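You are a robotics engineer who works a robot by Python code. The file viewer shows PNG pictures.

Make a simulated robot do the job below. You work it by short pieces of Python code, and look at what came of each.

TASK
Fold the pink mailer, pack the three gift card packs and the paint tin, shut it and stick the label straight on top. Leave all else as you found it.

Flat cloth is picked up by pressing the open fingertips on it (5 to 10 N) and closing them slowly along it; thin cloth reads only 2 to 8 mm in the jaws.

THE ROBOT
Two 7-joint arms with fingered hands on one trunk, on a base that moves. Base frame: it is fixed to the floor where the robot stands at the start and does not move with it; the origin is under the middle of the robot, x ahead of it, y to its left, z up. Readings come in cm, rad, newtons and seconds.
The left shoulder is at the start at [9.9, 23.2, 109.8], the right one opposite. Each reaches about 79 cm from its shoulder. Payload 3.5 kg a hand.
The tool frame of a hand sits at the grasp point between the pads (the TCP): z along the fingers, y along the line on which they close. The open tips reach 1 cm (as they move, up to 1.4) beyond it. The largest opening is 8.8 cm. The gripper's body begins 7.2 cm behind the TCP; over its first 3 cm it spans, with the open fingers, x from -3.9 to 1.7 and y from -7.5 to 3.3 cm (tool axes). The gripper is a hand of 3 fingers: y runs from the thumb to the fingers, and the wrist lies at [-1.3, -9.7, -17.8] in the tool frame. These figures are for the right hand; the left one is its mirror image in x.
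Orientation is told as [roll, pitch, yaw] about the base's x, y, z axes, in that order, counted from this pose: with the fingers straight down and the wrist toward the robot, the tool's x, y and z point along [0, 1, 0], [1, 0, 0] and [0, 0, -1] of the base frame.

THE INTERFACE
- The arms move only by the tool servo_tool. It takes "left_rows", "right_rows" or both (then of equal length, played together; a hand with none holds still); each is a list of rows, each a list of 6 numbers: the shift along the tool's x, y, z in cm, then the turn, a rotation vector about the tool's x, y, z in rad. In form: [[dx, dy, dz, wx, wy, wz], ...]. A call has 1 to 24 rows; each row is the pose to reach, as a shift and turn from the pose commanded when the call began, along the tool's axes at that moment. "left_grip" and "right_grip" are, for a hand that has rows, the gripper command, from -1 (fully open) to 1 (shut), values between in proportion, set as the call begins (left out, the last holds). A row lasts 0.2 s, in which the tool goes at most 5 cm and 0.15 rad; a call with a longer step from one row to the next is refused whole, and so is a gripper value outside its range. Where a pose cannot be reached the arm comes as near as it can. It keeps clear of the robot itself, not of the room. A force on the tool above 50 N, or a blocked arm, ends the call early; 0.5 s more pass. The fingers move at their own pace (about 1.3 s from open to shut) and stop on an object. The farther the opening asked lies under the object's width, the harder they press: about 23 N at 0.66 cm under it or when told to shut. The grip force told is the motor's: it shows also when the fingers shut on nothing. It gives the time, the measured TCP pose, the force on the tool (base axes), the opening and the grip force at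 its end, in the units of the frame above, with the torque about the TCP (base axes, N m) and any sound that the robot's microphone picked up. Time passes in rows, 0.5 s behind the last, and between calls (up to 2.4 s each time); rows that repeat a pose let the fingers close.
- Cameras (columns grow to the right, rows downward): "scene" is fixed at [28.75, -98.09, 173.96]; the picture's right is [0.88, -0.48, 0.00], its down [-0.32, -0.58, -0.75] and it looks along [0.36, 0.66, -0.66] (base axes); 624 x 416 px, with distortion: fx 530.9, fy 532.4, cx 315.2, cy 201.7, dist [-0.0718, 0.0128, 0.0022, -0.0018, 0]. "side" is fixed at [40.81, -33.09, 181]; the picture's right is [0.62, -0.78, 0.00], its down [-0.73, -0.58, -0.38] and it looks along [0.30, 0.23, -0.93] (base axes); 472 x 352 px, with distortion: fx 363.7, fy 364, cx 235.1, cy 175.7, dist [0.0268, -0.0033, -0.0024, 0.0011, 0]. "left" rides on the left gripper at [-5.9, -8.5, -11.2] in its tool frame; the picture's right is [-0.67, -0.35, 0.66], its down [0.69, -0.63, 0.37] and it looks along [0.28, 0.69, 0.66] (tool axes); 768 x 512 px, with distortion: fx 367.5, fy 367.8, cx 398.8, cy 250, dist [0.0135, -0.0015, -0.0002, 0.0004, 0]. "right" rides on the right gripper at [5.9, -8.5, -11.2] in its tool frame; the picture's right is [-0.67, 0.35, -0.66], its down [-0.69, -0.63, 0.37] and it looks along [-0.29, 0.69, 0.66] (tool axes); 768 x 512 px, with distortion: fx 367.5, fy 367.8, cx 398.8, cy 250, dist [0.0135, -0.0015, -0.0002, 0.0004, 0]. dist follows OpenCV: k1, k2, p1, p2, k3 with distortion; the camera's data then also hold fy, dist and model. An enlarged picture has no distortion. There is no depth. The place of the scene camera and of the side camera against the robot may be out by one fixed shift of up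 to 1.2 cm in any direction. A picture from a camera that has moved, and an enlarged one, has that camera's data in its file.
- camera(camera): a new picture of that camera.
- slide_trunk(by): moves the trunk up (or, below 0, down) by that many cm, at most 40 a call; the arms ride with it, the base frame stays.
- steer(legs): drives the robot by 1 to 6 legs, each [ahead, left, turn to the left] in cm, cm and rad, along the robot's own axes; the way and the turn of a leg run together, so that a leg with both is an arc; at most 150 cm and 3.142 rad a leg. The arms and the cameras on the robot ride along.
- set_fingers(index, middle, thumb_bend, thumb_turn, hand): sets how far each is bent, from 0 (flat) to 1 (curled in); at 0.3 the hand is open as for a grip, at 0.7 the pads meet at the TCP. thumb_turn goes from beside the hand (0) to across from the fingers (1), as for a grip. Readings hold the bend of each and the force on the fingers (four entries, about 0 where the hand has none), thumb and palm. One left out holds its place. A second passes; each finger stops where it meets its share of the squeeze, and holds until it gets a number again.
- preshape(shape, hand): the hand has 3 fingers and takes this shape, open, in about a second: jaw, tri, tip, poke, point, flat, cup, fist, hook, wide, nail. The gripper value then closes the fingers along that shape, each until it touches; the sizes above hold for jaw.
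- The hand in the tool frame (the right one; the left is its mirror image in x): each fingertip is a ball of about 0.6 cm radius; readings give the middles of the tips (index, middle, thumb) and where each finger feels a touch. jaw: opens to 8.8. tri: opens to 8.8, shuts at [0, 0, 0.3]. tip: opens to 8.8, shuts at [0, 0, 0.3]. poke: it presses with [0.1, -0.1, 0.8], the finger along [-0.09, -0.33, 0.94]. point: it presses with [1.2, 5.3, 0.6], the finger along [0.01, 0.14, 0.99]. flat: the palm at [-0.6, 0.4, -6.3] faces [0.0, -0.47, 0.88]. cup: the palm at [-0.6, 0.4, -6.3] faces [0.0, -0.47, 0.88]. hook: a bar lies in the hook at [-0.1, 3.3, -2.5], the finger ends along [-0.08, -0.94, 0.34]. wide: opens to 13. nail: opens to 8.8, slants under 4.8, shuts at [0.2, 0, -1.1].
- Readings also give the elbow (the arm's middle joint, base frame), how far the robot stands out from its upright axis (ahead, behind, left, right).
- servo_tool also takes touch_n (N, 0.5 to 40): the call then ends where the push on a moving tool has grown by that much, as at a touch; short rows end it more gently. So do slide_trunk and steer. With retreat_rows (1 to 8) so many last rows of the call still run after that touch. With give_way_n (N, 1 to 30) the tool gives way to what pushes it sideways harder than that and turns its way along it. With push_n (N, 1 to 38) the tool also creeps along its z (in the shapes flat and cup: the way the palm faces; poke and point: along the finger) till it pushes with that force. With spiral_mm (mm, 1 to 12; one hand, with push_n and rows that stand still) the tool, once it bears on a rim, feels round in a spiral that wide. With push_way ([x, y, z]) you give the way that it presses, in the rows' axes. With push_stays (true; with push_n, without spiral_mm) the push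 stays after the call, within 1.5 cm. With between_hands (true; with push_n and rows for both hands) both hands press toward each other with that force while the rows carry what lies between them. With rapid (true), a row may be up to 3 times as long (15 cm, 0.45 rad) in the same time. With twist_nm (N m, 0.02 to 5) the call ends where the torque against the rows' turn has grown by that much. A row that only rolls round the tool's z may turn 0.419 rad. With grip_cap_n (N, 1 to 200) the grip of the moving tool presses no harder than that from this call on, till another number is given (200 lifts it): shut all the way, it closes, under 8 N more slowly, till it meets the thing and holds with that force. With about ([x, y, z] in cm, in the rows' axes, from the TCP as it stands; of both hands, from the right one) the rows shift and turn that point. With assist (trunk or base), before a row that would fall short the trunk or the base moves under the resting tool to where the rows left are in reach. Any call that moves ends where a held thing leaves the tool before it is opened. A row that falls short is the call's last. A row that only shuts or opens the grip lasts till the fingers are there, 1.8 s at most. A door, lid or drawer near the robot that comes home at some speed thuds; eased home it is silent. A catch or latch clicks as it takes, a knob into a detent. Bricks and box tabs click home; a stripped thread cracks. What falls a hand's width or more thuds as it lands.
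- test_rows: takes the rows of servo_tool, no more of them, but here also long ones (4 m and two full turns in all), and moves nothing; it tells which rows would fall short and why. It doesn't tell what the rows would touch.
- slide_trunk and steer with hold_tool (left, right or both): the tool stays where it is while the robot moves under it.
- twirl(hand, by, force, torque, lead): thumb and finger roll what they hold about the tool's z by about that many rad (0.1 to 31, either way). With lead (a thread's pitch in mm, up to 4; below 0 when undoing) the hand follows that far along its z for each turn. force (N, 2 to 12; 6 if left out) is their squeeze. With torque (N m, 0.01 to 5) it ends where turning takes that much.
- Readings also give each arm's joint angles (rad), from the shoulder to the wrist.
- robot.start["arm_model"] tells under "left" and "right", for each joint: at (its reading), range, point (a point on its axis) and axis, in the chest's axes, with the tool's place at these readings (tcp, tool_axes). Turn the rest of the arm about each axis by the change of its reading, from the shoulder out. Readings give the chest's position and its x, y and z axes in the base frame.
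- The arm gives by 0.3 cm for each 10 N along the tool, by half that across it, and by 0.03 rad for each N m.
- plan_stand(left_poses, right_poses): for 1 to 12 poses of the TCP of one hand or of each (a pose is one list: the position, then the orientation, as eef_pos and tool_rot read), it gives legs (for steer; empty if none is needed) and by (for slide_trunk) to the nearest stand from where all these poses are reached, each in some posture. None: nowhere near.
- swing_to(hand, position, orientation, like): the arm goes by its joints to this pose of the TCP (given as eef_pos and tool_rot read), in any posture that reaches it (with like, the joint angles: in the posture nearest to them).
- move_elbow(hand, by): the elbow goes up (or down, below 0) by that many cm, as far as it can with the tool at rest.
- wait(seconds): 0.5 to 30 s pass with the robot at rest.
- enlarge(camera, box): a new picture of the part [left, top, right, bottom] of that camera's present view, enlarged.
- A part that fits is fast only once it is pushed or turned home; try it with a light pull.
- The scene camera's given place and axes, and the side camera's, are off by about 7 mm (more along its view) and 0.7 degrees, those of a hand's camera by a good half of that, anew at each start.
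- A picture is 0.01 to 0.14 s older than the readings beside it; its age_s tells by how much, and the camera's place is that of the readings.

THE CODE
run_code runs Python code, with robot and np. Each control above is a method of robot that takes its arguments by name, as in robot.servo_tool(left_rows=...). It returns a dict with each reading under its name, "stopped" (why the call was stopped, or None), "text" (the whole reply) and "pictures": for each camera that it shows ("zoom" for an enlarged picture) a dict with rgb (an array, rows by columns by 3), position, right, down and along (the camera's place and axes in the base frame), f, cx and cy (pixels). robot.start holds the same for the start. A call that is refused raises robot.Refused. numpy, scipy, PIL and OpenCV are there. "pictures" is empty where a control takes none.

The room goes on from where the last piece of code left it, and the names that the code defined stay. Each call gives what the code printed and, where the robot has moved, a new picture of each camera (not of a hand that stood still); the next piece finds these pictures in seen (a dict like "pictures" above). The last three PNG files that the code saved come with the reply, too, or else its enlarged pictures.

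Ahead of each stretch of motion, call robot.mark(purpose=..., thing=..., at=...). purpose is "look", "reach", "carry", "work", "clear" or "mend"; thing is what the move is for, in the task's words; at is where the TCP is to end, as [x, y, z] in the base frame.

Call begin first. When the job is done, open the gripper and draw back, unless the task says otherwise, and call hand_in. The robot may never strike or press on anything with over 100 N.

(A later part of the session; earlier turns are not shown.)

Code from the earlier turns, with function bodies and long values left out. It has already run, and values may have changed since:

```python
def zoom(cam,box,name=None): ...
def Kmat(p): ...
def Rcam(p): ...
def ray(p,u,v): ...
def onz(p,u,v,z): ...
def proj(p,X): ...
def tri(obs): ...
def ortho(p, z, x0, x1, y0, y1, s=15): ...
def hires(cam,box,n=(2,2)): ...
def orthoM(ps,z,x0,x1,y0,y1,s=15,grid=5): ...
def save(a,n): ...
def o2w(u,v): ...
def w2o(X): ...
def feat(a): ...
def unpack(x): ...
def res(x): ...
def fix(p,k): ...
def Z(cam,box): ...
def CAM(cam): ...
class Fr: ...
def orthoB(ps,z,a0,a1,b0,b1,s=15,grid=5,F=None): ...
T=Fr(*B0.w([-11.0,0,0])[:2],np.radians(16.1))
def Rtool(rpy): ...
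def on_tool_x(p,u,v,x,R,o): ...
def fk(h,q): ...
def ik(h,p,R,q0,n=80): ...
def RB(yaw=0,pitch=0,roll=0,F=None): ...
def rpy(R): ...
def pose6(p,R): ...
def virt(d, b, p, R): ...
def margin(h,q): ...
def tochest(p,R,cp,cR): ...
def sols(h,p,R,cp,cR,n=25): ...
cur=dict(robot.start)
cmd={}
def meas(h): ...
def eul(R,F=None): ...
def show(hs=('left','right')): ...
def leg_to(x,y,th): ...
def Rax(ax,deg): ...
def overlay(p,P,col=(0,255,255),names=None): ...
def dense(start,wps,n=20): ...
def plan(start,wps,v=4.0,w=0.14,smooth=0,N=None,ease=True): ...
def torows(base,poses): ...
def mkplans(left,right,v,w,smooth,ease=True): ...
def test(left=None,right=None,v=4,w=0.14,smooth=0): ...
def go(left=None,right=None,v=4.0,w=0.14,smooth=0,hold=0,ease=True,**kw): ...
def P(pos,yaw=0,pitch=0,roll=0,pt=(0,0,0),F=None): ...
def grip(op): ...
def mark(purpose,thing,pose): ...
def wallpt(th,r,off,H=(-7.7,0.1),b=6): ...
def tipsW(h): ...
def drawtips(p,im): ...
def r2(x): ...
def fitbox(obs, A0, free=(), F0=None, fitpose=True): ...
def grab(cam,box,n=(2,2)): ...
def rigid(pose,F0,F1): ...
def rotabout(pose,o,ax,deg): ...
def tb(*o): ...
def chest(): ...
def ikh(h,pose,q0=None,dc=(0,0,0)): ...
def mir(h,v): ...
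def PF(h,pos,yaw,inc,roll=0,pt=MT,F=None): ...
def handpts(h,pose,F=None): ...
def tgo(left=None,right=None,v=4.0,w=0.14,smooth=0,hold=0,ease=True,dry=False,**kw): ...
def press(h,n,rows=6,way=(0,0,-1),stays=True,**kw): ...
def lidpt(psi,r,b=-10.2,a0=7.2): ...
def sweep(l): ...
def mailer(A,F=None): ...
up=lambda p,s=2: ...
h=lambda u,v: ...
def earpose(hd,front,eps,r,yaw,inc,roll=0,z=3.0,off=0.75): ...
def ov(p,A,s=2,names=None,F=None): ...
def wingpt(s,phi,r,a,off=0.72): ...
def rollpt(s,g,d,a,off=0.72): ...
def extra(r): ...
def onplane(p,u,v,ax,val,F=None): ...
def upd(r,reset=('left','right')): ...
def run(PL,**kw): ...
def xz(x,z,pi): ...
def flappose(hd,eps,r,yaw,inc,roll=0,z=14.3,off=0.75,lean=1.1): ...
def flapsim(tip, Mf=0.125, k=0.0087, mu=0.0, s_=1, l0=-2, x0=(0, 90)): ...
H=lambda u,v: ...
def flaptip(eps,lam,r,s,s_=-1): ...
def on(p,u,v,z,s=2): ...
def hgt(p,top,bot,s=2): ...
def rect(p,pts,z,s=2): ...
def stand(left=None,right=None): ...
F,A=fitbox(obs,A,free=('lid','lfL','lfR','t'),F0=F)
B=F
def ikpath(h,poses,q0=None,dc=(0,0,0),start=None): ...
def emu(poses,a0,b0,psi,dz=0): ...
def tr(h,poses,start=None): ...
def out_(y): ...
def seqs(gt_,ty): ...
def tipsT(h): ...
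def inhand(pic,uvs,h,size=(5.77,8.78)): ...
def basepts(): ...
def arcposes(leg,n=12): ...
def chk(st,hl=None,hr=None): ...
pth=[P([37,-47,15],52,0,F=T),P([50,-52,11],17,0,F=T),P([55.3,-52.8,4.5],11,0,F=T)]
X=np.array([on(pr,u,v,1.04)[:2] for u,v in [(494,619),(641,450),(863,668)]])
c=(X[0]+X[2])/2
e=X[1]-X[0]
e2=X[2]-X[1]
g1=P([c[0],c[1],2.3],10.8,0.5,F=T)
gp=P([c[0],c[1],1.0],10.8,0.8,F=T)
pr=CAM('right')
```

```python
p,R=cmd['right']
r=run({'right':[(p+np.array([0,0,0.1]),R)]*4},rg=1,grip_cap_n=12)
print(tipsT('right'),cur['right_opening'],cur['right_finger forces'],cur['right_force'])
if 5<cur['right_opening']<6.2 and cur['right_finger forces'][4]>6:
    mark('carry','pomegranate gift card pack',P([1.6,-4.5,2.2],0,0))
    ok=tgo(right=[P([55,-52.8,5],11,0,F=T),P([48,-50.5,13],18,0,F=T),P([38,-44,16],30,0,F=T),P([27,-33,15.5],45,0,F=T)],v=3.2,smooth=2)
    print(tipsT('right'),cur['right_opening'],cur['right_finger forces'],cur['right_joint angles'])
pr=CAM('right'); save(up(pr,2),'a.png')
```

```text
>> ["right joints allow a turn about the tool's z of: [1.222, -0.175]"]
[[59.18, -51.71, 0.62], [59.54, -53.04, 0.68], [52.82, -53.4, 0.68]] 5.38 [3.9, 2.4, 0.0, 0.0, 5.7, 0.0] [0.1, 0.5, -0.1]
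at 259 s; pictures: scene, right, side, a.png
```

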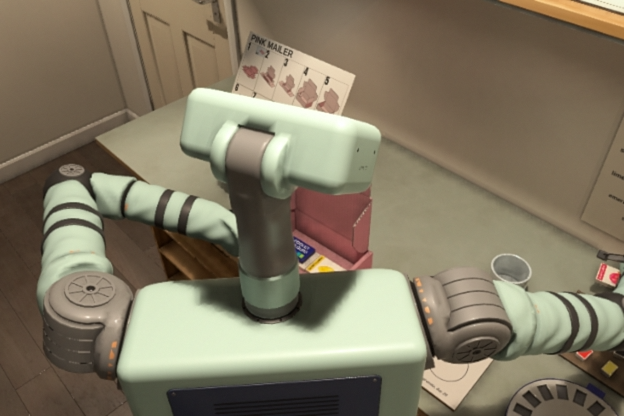

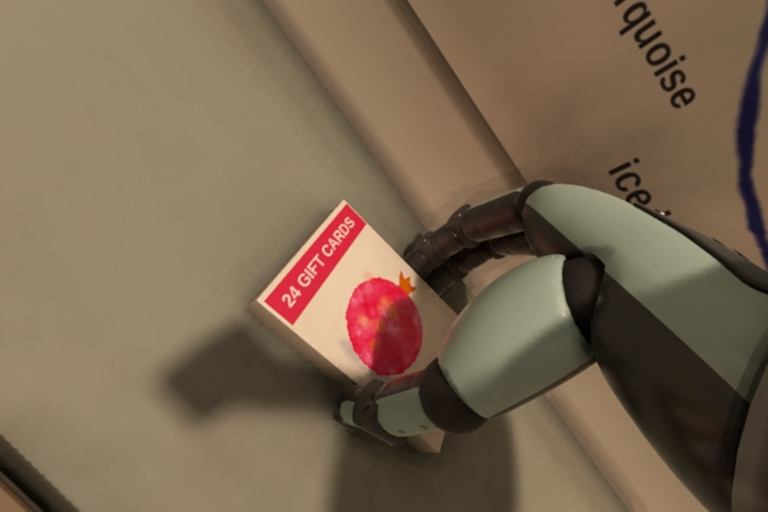

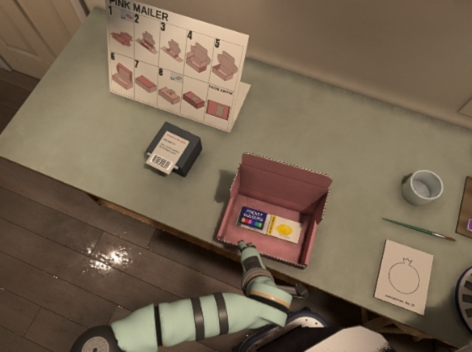

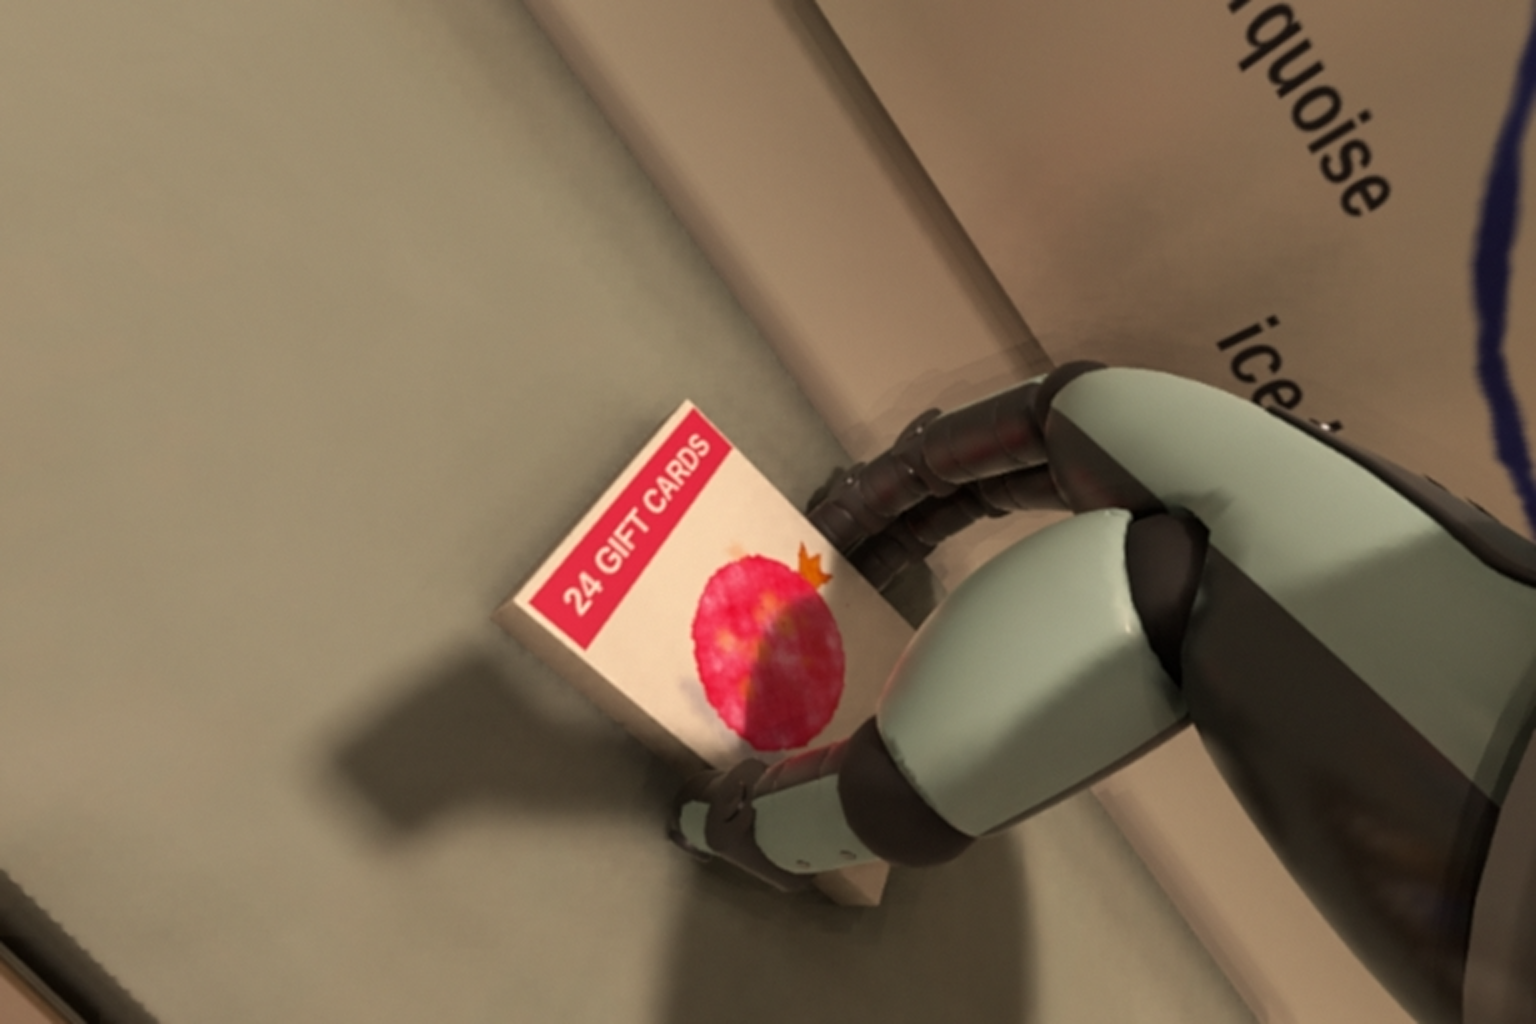

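```python
mark('carry','pomegranate gift card pack',P([1.6,-4.5,2.2],0,0))
ok=tgo(right=[P([55.3,-52.8,5],11,0,F=T),P([48,-50.5,13],18,0,F=T),P([38,-44,16],30,0,F=T),P([27,-33,15.5],45,0,F=T)],v=3.2,smooth=2)
print(tipsT('right'),cur['right_opening'],cur['right_finger forces'],cur['right_joint angles'])
pr=CAM('right'); save(up(pr,2),'a.png')
```

```text
>> ["right joints allow a turn about the tool's z of: [1.396, -2.269]"]
[[28.75, -30.65, 15.25], [29.79, -31.54, 15.3], [24.49, -35.62, 15.23]] 5.28 [7.9, 3.5, 0.0, 0.0, 11.4, 0.1] [-0.696, 1.382, 0.606, 2.365, 1.335, -1.134, 1.009]
at 263 s; pictures: scene, right, side, a.png
```

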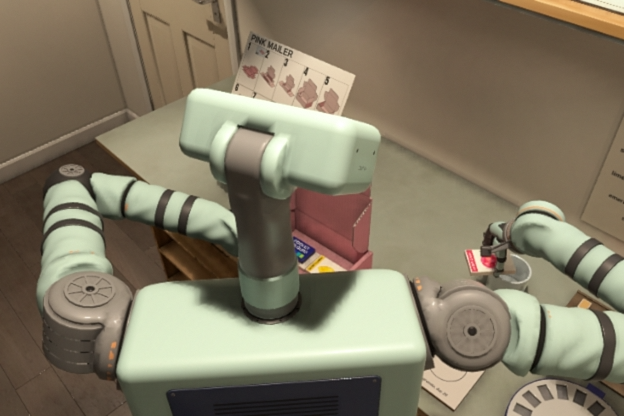

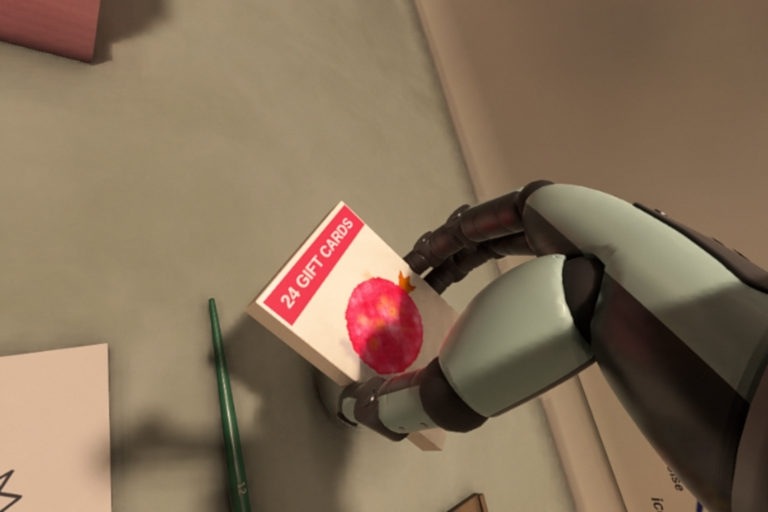

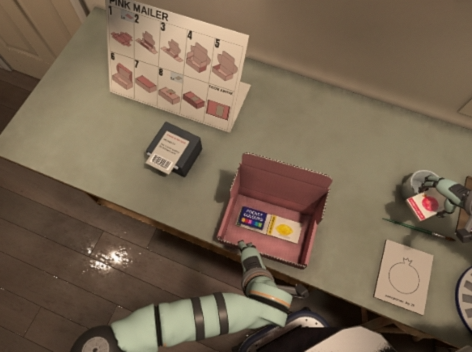

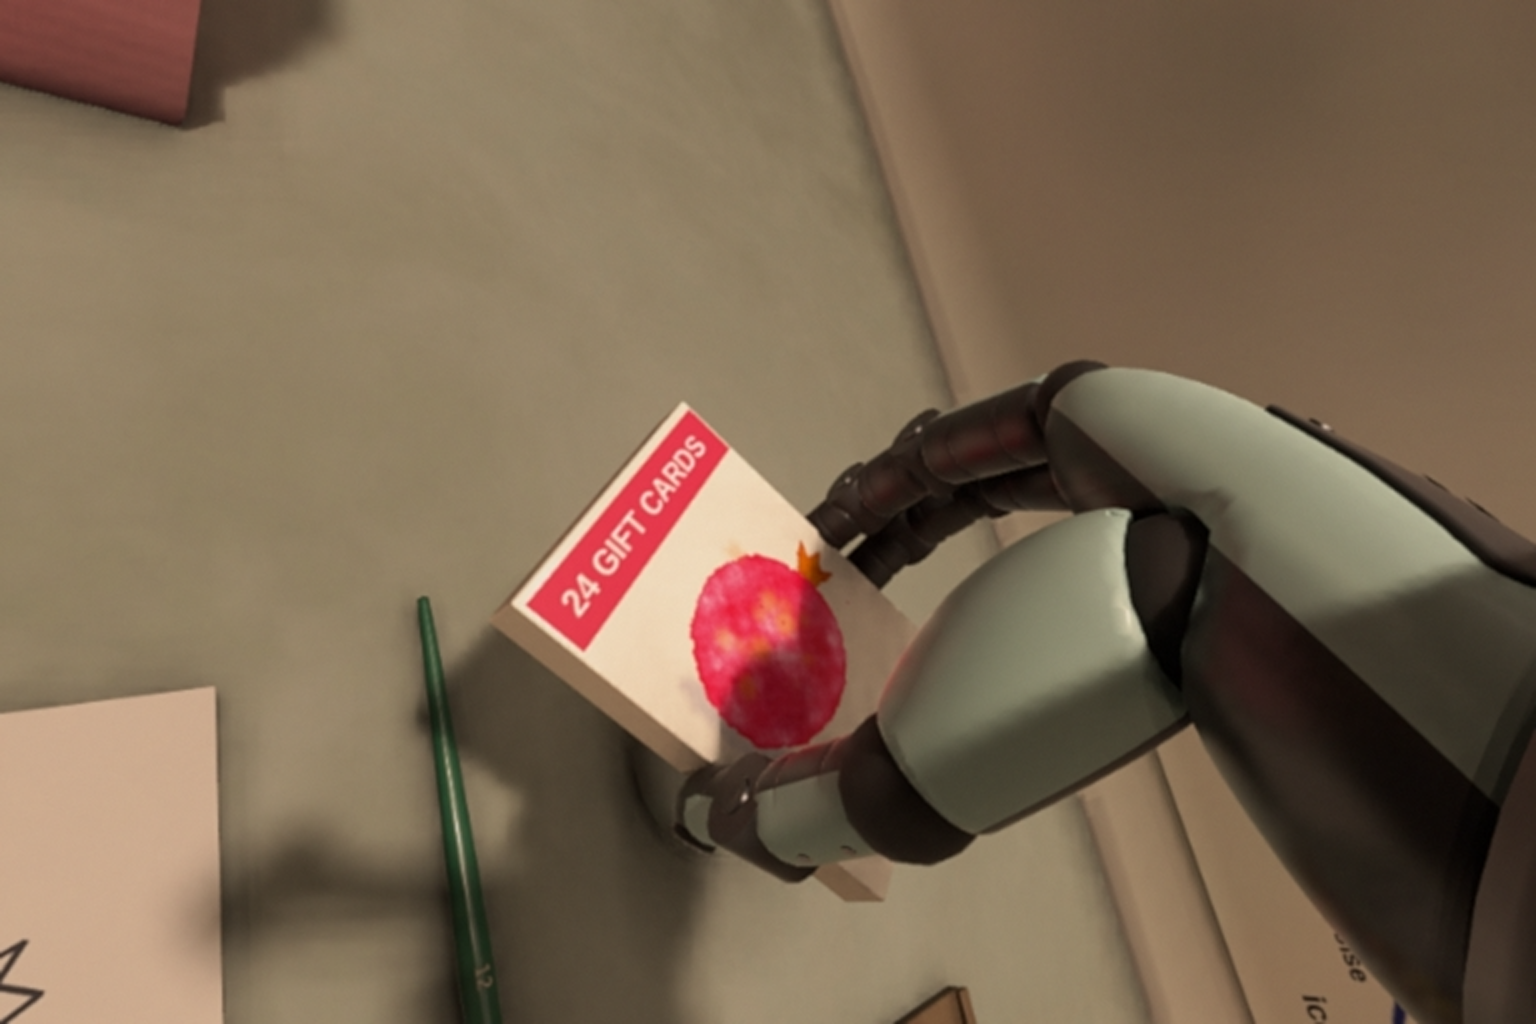

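```python
x=inhand(pr,[(341.5,200.5),(255,302),(427,450)],'right') if False else None
HH=np.array([7.96,7.35])
def lidv(phi,tau):
    f,t=np.radians(phi),np.radians(tau)
    u=np.array([-np.cos(f),np.sin(f)]); n=np.array([-np.sin(f),-np.cos(f)]); C=HH+15.05*u
    return u,n,C,np.cos(t)*u+np.sin(t)*n,-np.cos(t)*n+np.sin(t)*u
def tuckpose(phi,tau,p,r=5.2,b=-1.0):
    u,n,C,t,no=lidv(phi,tau); X=C+r*t
    return P([X[0],b,X[1]],0,p,pt=(0,0,0.3))
def fingerpose(phi,s,p,op,b=0.0):
    u,n,C,t,no=lidv(phi,0); X=HH+s*u-0.75*n
    return P([X[0],b,X[1]],0,p,pt=(0,op/2+0.65,0.28))
def G1(pos,yaw,tilt,F):
    R=F.R@Rax((0,0,1),yaw)@Rax((0,1,0),tilt)@np.array([[0,-1,0],[0,0,-1],[1,0,0.]]).T
    return (F.w(pos)-R@np.array([0,0,0.3]),R)
print(G1([0,0,0],0,0,Fr(0,0,0))[1],np.linalg.det(G1([0,0,0],0,0,T)[1]))
rs=[P([-4.5,-18,12],0,0),P([-4.5,-6,11.5],0,0),P([1.6,-4.5,2.3],0,0),P([-2,-4,12],0,0),P([-1,-2,31],0,0),P([7.9,-1,32],0,0),tuckpose(90,0,0)]+[tuckpose(86,t,-4-t*0.85) for t in (30,60,85,102)]+[P([-3,-1,23],0,-70),P([-2,0,30],0,-15),fingerpose(88,13,22,8.8),fingerpose(60,12.5,10,8.8),fingerpose(33,11.5,-5,8.8),fingerpose(22,11,-20,5.5),fingerpose(0,12,-5,8.8),PF('right',[4,-10,13],60,35),PF('right',[4.5,-2,8.2],88,35)]
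ls=[PF('left',[-4,14,14],-50,38),PF('left',[3,12,11],-88,35),PF('left',[3,12,8],-88,35),PF('left',[0,18,15],-88,35),P([2,30,14],-135,40,F=T),G1([8,36,9],-5,10,T),G1([13.3,35.4,7.5],-5,0,T),G1([8,33,13],-5,0,T),G1([-5,10,13],0,8,B),G1([-5,-2,10.2],0,15,B),G1([-12,-2,12],0,15,B)]
cmd['left']=meas('left')
for st in [(-40,0,0),(-38,3,0),(-42,4,0),(-36,0,4),(-40,-4,4),(-40,8,0)]:
    print(st,'\n  R',tr('right',emu(rs,*st)),'\n  L',tr('left',emu(ls,*st)))
```

```text
[[ 0.  0.  1.]
 [-1.  0.  0.]
 [ 0. -1.  0.]] 0.9999999999999999
(-40, 0, 0) 
  R right hand would fall short: row 9, 10, 11, 12, 13, 14, 16, 17, 18, 19 (row 9: the arm would meet the other arm; short by 1.6 cm and 0.262 rad; another posture of the arm reaches the last pose; with assist the robot looks for a place from which the rows are in 
  L every row is in reach
(-38, 3, 0) 
  R right hand would fall short: row 9, 10, 11, 12, 13, 16, 17, 18, 19 (row 9: the arm would meet the other arm; short by 1.6 cm and 0.262 rad; another posture of the arm reaches the last pose; with assist the robot looks for a place from which the rows are in rea 
  L every row is in reach
(-42, 4, 0) 
  R right hand would fall short: row 15, 17, 18 (row 15: the arm would meet the robot's body; short by 5.1 cm and 0.157 rad; another posture of the arm reaches the last pose; with assist the robot looks for a place from which the rows are in reach) 
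  L every row is in reach
(-36, 0, 4) 
  R right hand would fall short: row 9, 10, 11, 12, 13, 14, 16, 17, 18, 19 (row 9: the arm would meet the other arm; short by 2.4 cm and 0.367 rad; another posture of the arm reaches the last pose; with assist the robot looks for a place from which the rows are in 
  L left hand would fall short: row 9, 10, 11 (row 9: joint 3, 5 at its end (1 is at the shoulder); short by 15.6 cm and 4.206 rad; another posture of the arm reaches the last pose; with assist the robot looks for a place from which the rows are in reach)
(-40, -4, 4) 
  R right hand would fall short: row 9, 10, 11, 12, 13, 14, 16, 17, 18, 19, 20 (row 9: the arm would meet the other arm; short by 1.1 cm and 0.175 rad; another posture of the arm reaches the last pose; with assist the robot looks for a place from which the rows ar 
  L left hand would fall short: row 9, 10, 11 (row 9: joint 3, 5 at its end (1 is at the shoulder); short by 15.3 cm and 4.102 rad; another posture of the arm reaches the last pose; with assist the robot looks for a place from which the rows are in reach)
(-40, 8, 0) 
  R every row is in reach 
  L every row is in reach
at 263 s; pictures: scene, side
```

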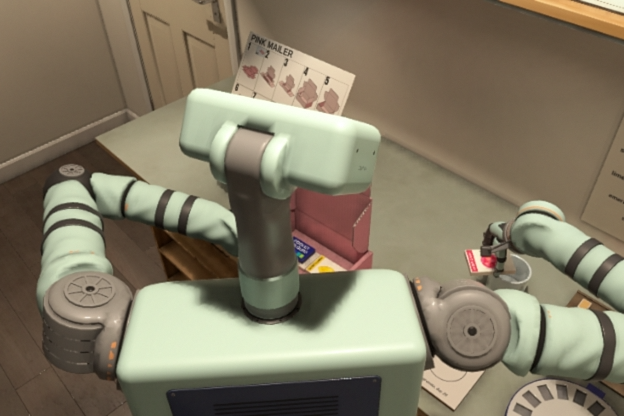

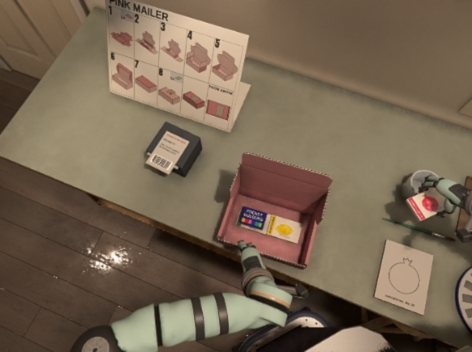

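```python
def tr2(L,R):
    n=max(len(L),len(R)); L=L+[L[-1]]*(n-len(L)); R=R+[R[-1]]*(n-len(R))
    r=robot.test_rows(left_rows=torows(cmd['left'],L),right_rows=torows(cmd['right'],R)); return r['text'].split('\n')[0][:330]
for st in [(-40,3,0),(-40,5,0),(-40,8,0),(-39,6,2),(-41,6,2),(-38,8,3),(-41,9,3)]:
    print(st,'\n  both',tr2(emu(ls[:3],*st),emu(rs,*st)),'\n  label',tr2(emu(ls,*st),emu([P([-4.5,-18,12],0,0),PF('right',[4,-10,13],60,35),PF('right',[4.5,-2,8.2],88,35)],*st)))
```

```text
(-40, 3, 0) 
  both right hand would fall short: row 14, 15 (row 14: the arm would meet the robot's body; short by 6.9 cm and 0.471 rad; another posture of the arm reaches the last pose; with assist the robot looks for a place from which the rows are in reach) 
  label every row is in reach
(-40, 5, 0) 
  both right hand would fall short: row 14, 15 (row 14: the arm would meet the robot's body; short by 7.4 cm and 0.506 rad; another posture of the arm reaches the last pose; with assist the robot looks for a place from which the rows are in reach) 
  label every row is in reach
(-40, 8, 0) 
  both every row is in reach 
  label every row is in reach
(-39, 6, 2) 
  both right hand would fall short: row 14, 15 (row 14: the arm would meet the robot's body; short by 9.1 cm and 0.646 rad; another posture of the arm reaches the last pose; with assist the robot looks for a place from which the rows are in reach) 
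  label every row is in reach
(-41, 6, 2) 
  both right hand would fall short: row 14, 15 (row 14: the arm would meet the robot's body; short by 6.9 cm and 0.471 rad; another posture of the arm reaches the last pose; with assist the robot looks for a place from which the rows are in reach) 
  label every row is in reach
(-38, 8, 3) 
  both right hand would fall short: row 13, 14, 15 (row 13: the arm would meet the robot's body; short by 0.4 cm and 0.052 rad; another posture of the arm reaches the last pose; with assist the robot looks for a place from which the rows are in reach) 
  label every row is in reach
(-41, 9, 3) 
  both every row is in reach 
  label every row is in reach
at 263 s; pictures: scene, side
```

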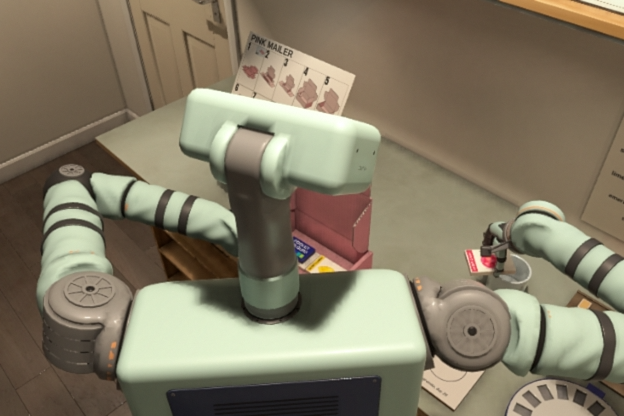

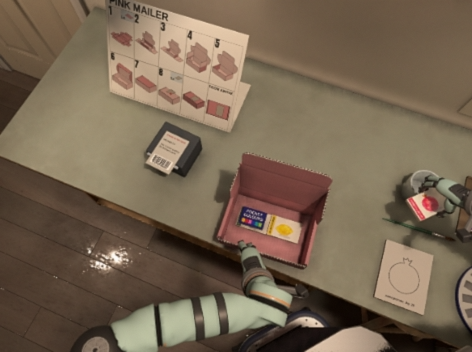

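```python
st=(-40.5,9.5,1)
print(tr2(emu(ls[:3],*st),emu(rs,*st)),tr2(emu(ls,*st),emu([P([-4.5,-18,12],0,0),PF('right',[4,-10,13],60,35),PF('right',[4.5,-2,8.2],88,35)],*st)))
leg=chk(st)
r=robot.steer(legs=[leg]); upd(r); print(r['stopped'])
x0,y0,t0=cur['robot x, y, heading']; print(T.l([x0,y0,0]),np.degrees(t0-T.th))
show()
z1=Z('scene',[235,120,415,330]); z2=Z('side',[200,135,380,285])
save(ov(z1,A,2,names=['lid','t','lfL','lfR','f']),'a.png'); save(ov(z2,A,2,names=['lid','t','lfL','lfR','f']),'b.png')
```

```text
every row is in reach every row is in reach
[-26. -31.] max a 3.6 stool 6.7 L [-3.  1. 13.] R [ 27. -33.  16.]
[-31. -25.] max a -0.9 stool 13.3 L [-4.  4. 13.] R [ 21. -35.  16.]
[-35. -19.] max a -5.1 stool 19.3 L [-4.  6. 13.] R [ 16. -36.  16.]
[-38. -12.] max a -8.9 stool 24.7 L [-4.  8. 13.] R [ 10. -36.  16.]
[-40.  -5.] max a -12.4 stool 30.3 L [-3. 10. 13.] R [  4. -35.  16.]
[-41.   2.] max a -15.4 stool 36.1 L [-2. 12. 13.] R [ -2. -34.  16.]
[-40.   9.] max a -16.8 stool 40.8 L [-1. 14. 13.] R [ -7. -32.  16.]
None
[-40.57   9.86 -80.  ] 0.9168465153854487
t 265.4 stopped: None []
left tcp [-9.69 12.99 13.19] ypr [-11.5  -0.1   0.2] F [-0.71  0.37  0.3 ] open 6.23 gf 0.0 ff [0.0, 0.0, 0.1, 0.0, 0.0, 0.1]
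   tips [-6.18 11.77 12.75] [-5.85 13.21 12.95] [-13.37  13.73  12.96] q [ 1.49  0.73 -1.5   2.26  1.28 -1.82  2.37] el [-12.  44.  37.]
right tcp [-19.06 -31.92  15.63] ypr [-7.8  0.2  0.5] F [ 0.32 -0.87 -0.6 ] open 5.15 gf 12.7 ff [8.4, 3.4, 0.0, 0.1, 11.9, 0.0]
   tips [-15.9  -31.87  15.31] [-15.98 -33.24  15.36] [-22.46 -31.54  15.45] q [-0.7   1.38  0.61  2.37  1.33 -1.13  1.01] el [-56. -41.  36.]
at 265 s; pictures: scene, right, left, side, a.png, b.png
```

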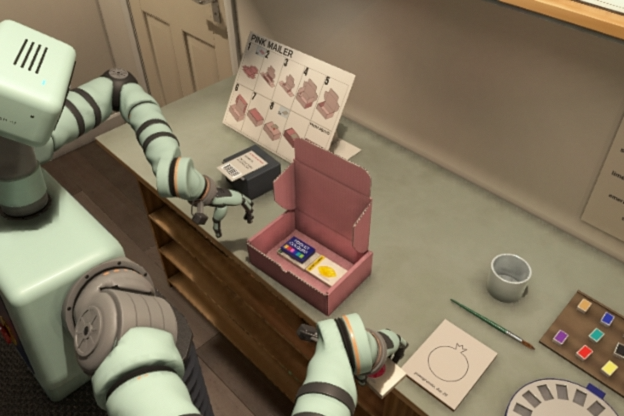

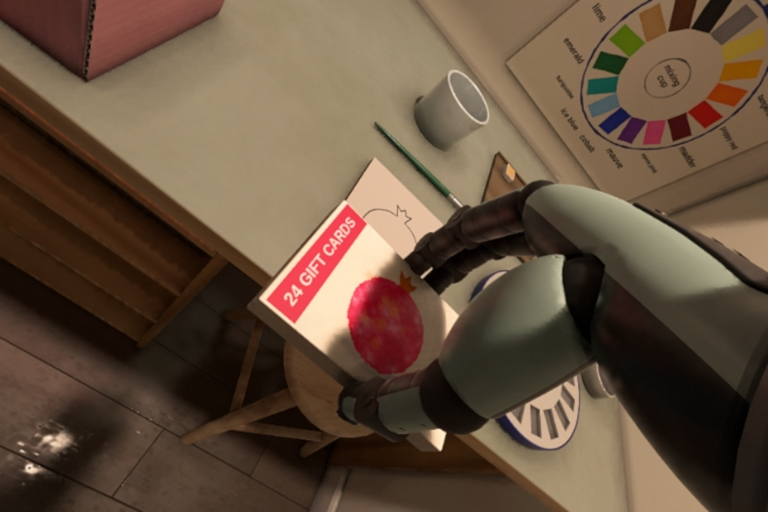

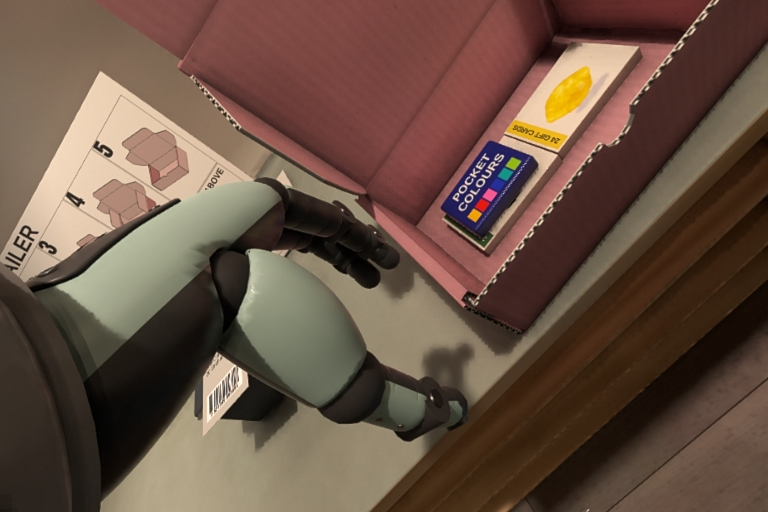

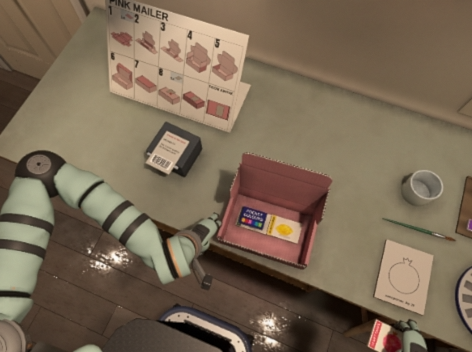

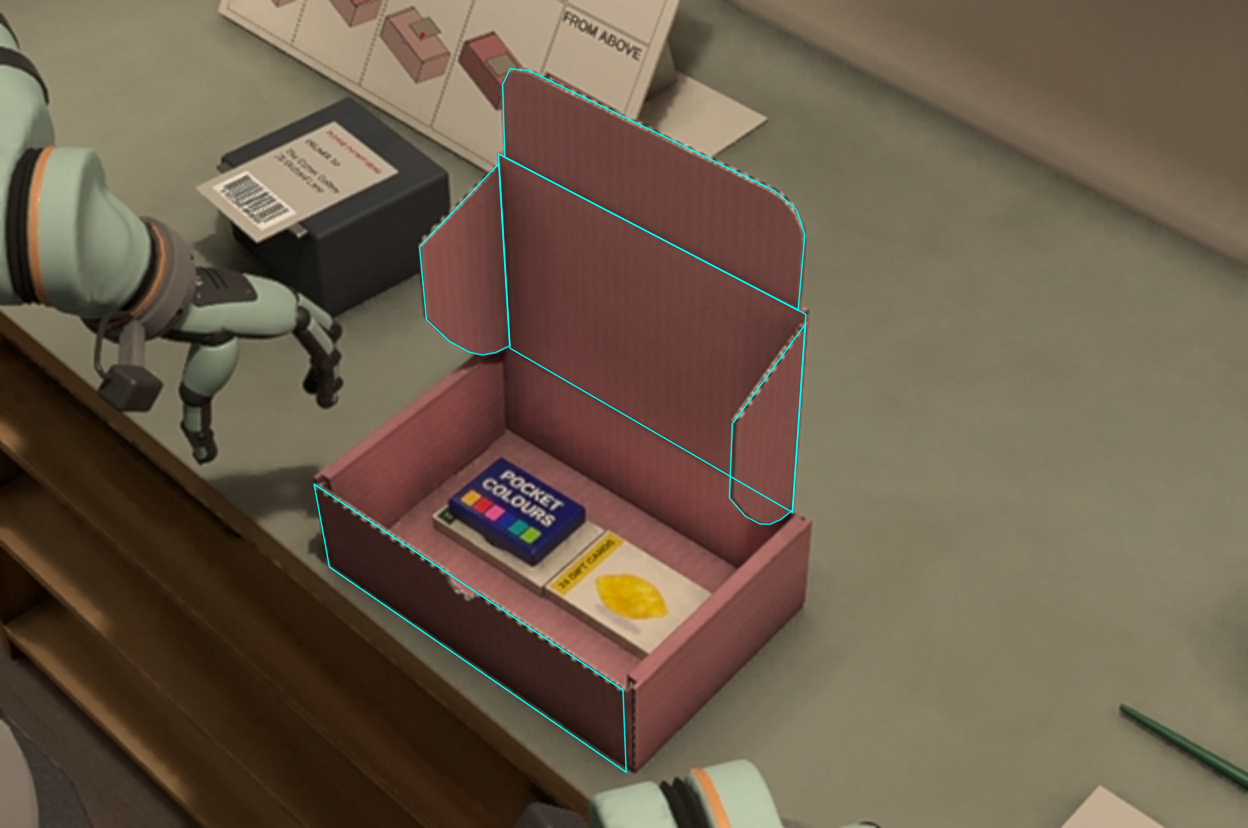

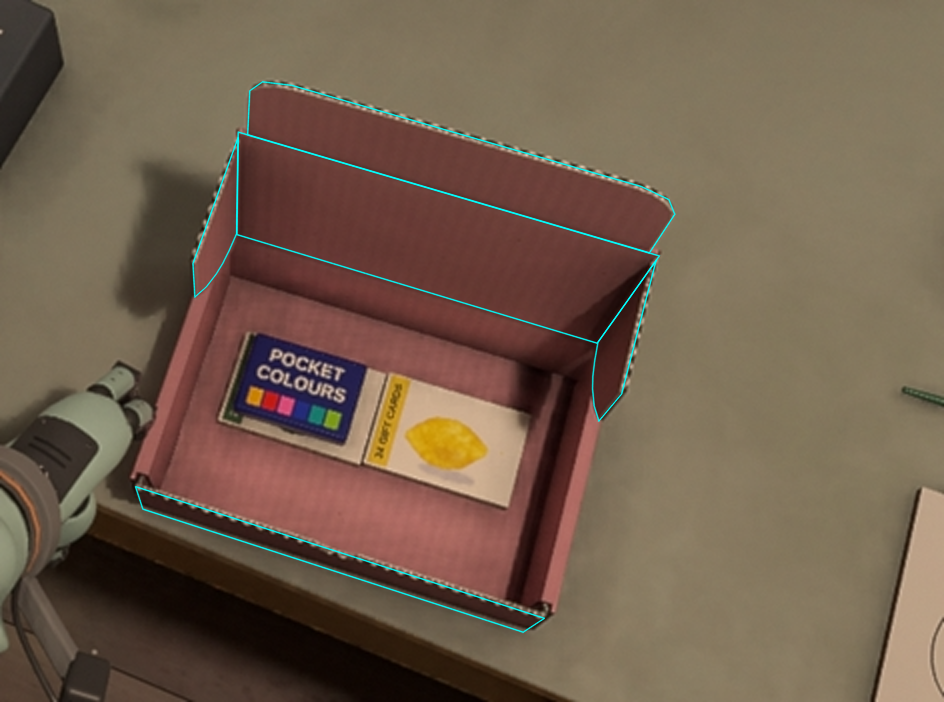

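```python
pr=CAM('right'); x=inhand(pr,[(344.5,200),(259,299),(424,450)],'right')
tgt=np.array([1.6,-4.47])-np.array([x[1],x[0]])
rp=[P([-8,-19,13],-3,0),P([-4.8,-12,11.6],0,0),P([-4.2,-6,11.2],0,0),P([0.3,-4.6,8.8],0,0),P([*tgt,5.2],0,0),P([*tgt,2.9],0,0)]
lpre=PF('left',[2.6,13.2,12.0],-88,35)
lp=[P([-6,19,12.5],-45,-2),lpre]
print(handpts('left',lpre))
ok=tgo(left=lp,right=rp,v=3.4,smooth=2)
show()
pr=CAM('right'); save(ov(pr,A,2,names=['base']),'a.png')
```

```text
in hand [ 0.01 -0.33  0.7 ] [-1.   4.8 -0.1]
i[ 1.1 18.1  9.5] m[ 2.6 18.2  9.7] th[ 1.3 25.6  9. ] mcp[ 1.5 20.1 16.5] fl[ 2.6 27.5 20.6] wr[ 2.4 33.1 26.5] cam[-4.8 31.7 20.8]
>> ["left joints allow a turn about the tool's z of: [3.665, -0.349]", "right joints allow a turn about the tool's z of: [1.745, -2.967]"]
t 269.4 stopped: None []
left tcp [ 1.61 22.12  9.28] ypr [-87.9  -5.4  -0.1] F [ 0.7   0.16 -0.4 ] open 6.23 gf 0.0 ff [0.0, 0.0, 0.0, 0.0, 0.0, 0.1]
   tips [ 1.25 18.4   9.19] [ 2.73 18.43  9.38] [ 1.47 25.84  8.69] q [ 1.28  1.03 -1.39  1.59  2.33 -0.85 -0.77] el [-17.  53.  35.]
right tcp [ 1.85 -4.26  2.93] ypr [-0.2  0.1 -0.2] F [-0.27  0.42 -0.7 ] open 5.15 gf 11.9 ff [8.4, 3.3, 0.0, 0.0, 11.7, 0.1]
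   tips [ 4.98 -3.8   2.61] [ 5.08 -5.17  2.68] [-1.57 -4.33  2.75] q [ 0.77  0.68 -0.86  1.8   0.85 -1.55  1.47] el [-26. -28.  20.]
at 269 s; pictures: scene, right, left, side, a.png
```

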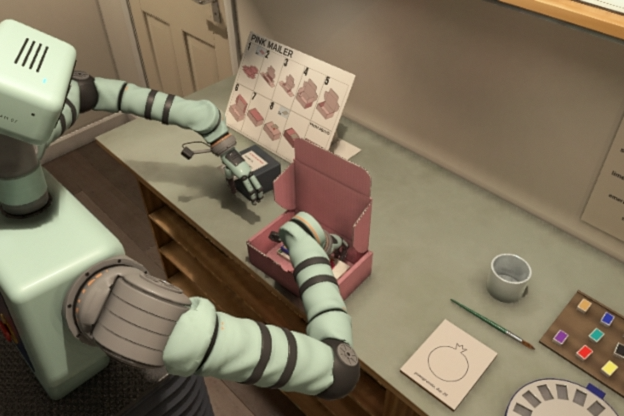

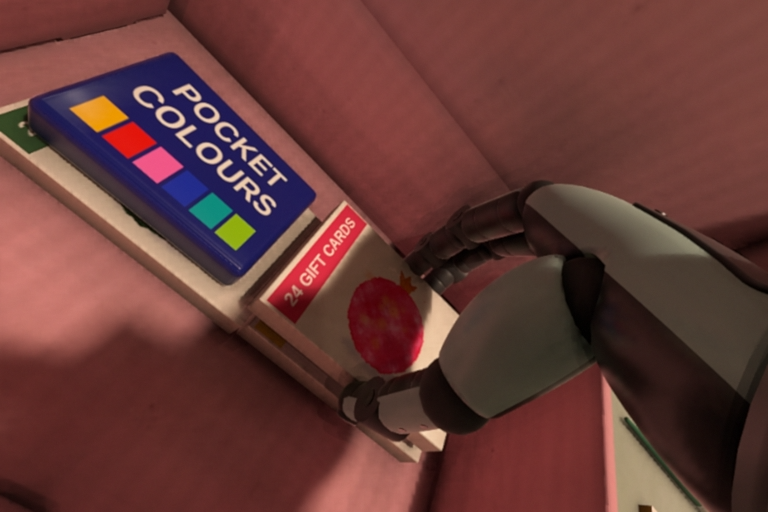

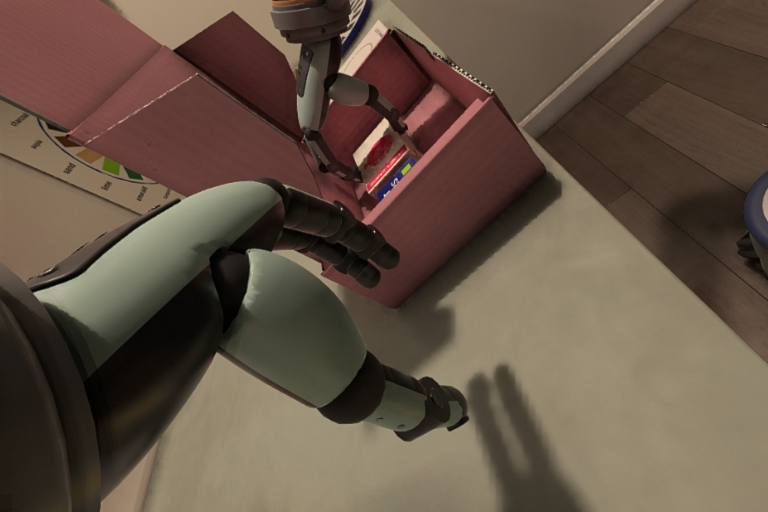

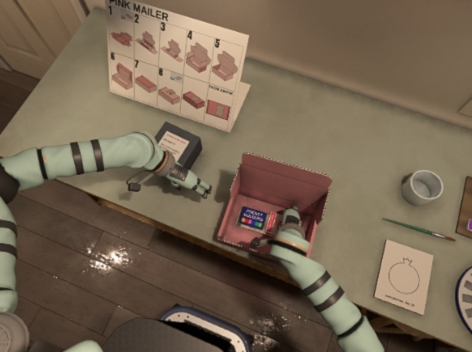

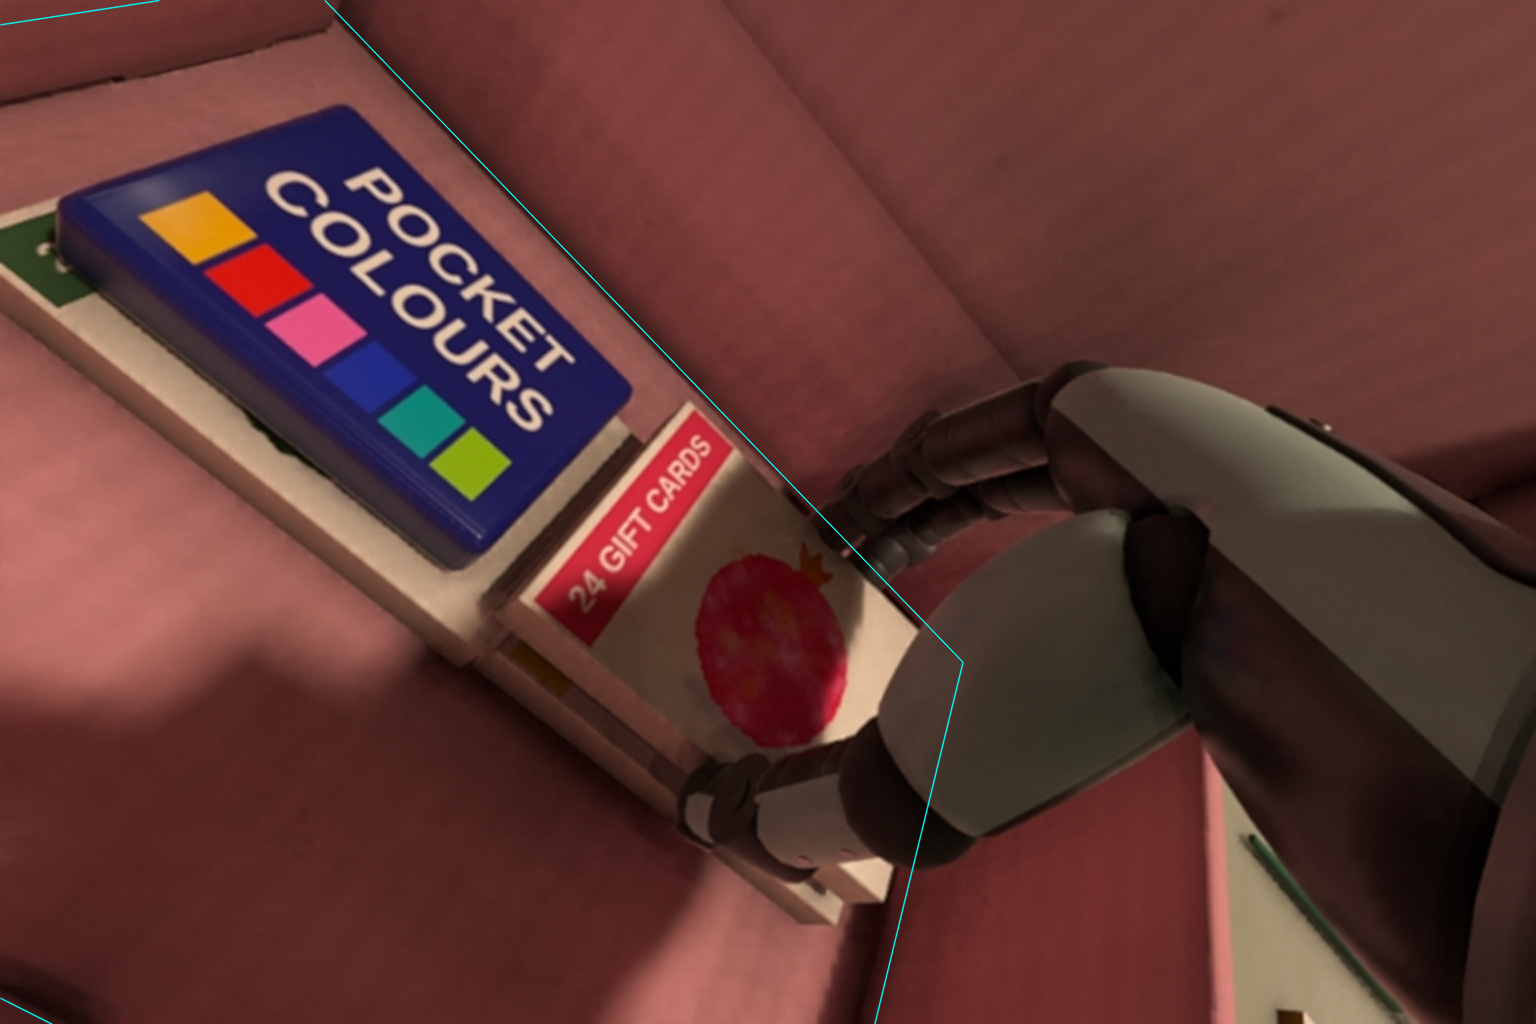

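```python
cmd['right']=meas('right')
r=go(right=[P([1.68,-4.35,1.9],0,0)],v=0.45,touch_n=2)
show(['right'])
cmd['right']=meas('right'); p,R=cmd['right']
mark('clear','pomegranate gift card pack',P([-1,-3.5,12],0,0))
r=run({'right':[(p+np.array([0,0,0.05]),R)]*2},rg=grip(6.8))
show(['right'])
r=robot.preshape(shape='flat',hand='left'); upd(r,reset=())
show(['left'])
pl=CAM('left'); z2=Z('side',[200,135,380,285])
save(ov(pl,A,2,names=['sL','stL','lfL','f','lid']),'a.png'); save(ov(z2,A,2,names=['stL','lid','t','lfL','lfR','f']),'b.png')
```

```text
>> ["right joints allow a turn about the tool's z of: [1.745, -2.967]", "stopped in row 4 (right hand): the force on the tool changed by as much as was asked; the commanded pose now lies on the row's line, as far along as the tool got"]
SHORT/STOP stopped in row 4 (right hand): the force on the tool changed by as much as was asked; the commanded pose now lies on the row's line, as far along as the tool got
t 270.7 stopped: stopped in row 4 (right hand): the force on the tool changed by as much as was asked; the commanded pose now lies on the row's line, as far along as the tool got []
right tcp [ 1.67 -4.37  2.32] ypr [ 0.2  0.2 -0.2] F [0.3  0.53 0.3 ] open 5.25 gf 12.1 ff [7.7, 4.0, 0.1, 0.1, 11.7, 0.0]
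   tips [ 4.8  -3.88  2.  ] [ 4.91 -5.25  2.06] [-1.72 -4.45  2.01] q [ 0.76  0.68 -0.87  1.79  0.84 -1.53  1.46] el [-27. -28.  20.]
>> ["right joints allow a turn about the tool's z of: [1.745, -2.967]"]
t 272.0 stopped: None []
right tcp [ 1.66 -4.38  2.31] ypr [ 0.2  0.1 -0.2] F [-0.87 -0.32 -0.3 ] open 6.81 gf 0.1 ff [0.0, 0.2, 0.0, 0.0, 0.1, 0.0]
   tips [ 5.66 -3.87  2.  ] [ 5.52 -5.24  1.98] [-2.43 -4.42  2.05] q [ 0.76  0.68 -0.87  1.79  0.84 -1.53  1.46] el [-27. -28.  20.]
t 272.9 stopped: None []
left tcp [ 1.62 22.13  9.28] ypr [-87.9  -5.3  -0.1] F [0.05 0.41 0.2 ] open 8.04 gf 0.0 ff [0.1, 0.0, 0.1, 0.0, 0.1, 0.0]
   tips [ 1.04 14.49 11.62] [ 2.8  13.8  11.25] [-2.3  17.99 13.5 ] q [ 1.28  1.03 -1.39  1.59  2.33 -0.85 -0.77] el [-17.  53.  35.]
at 273 s; pictures: scene, right, left, side, a.png, b.png
```

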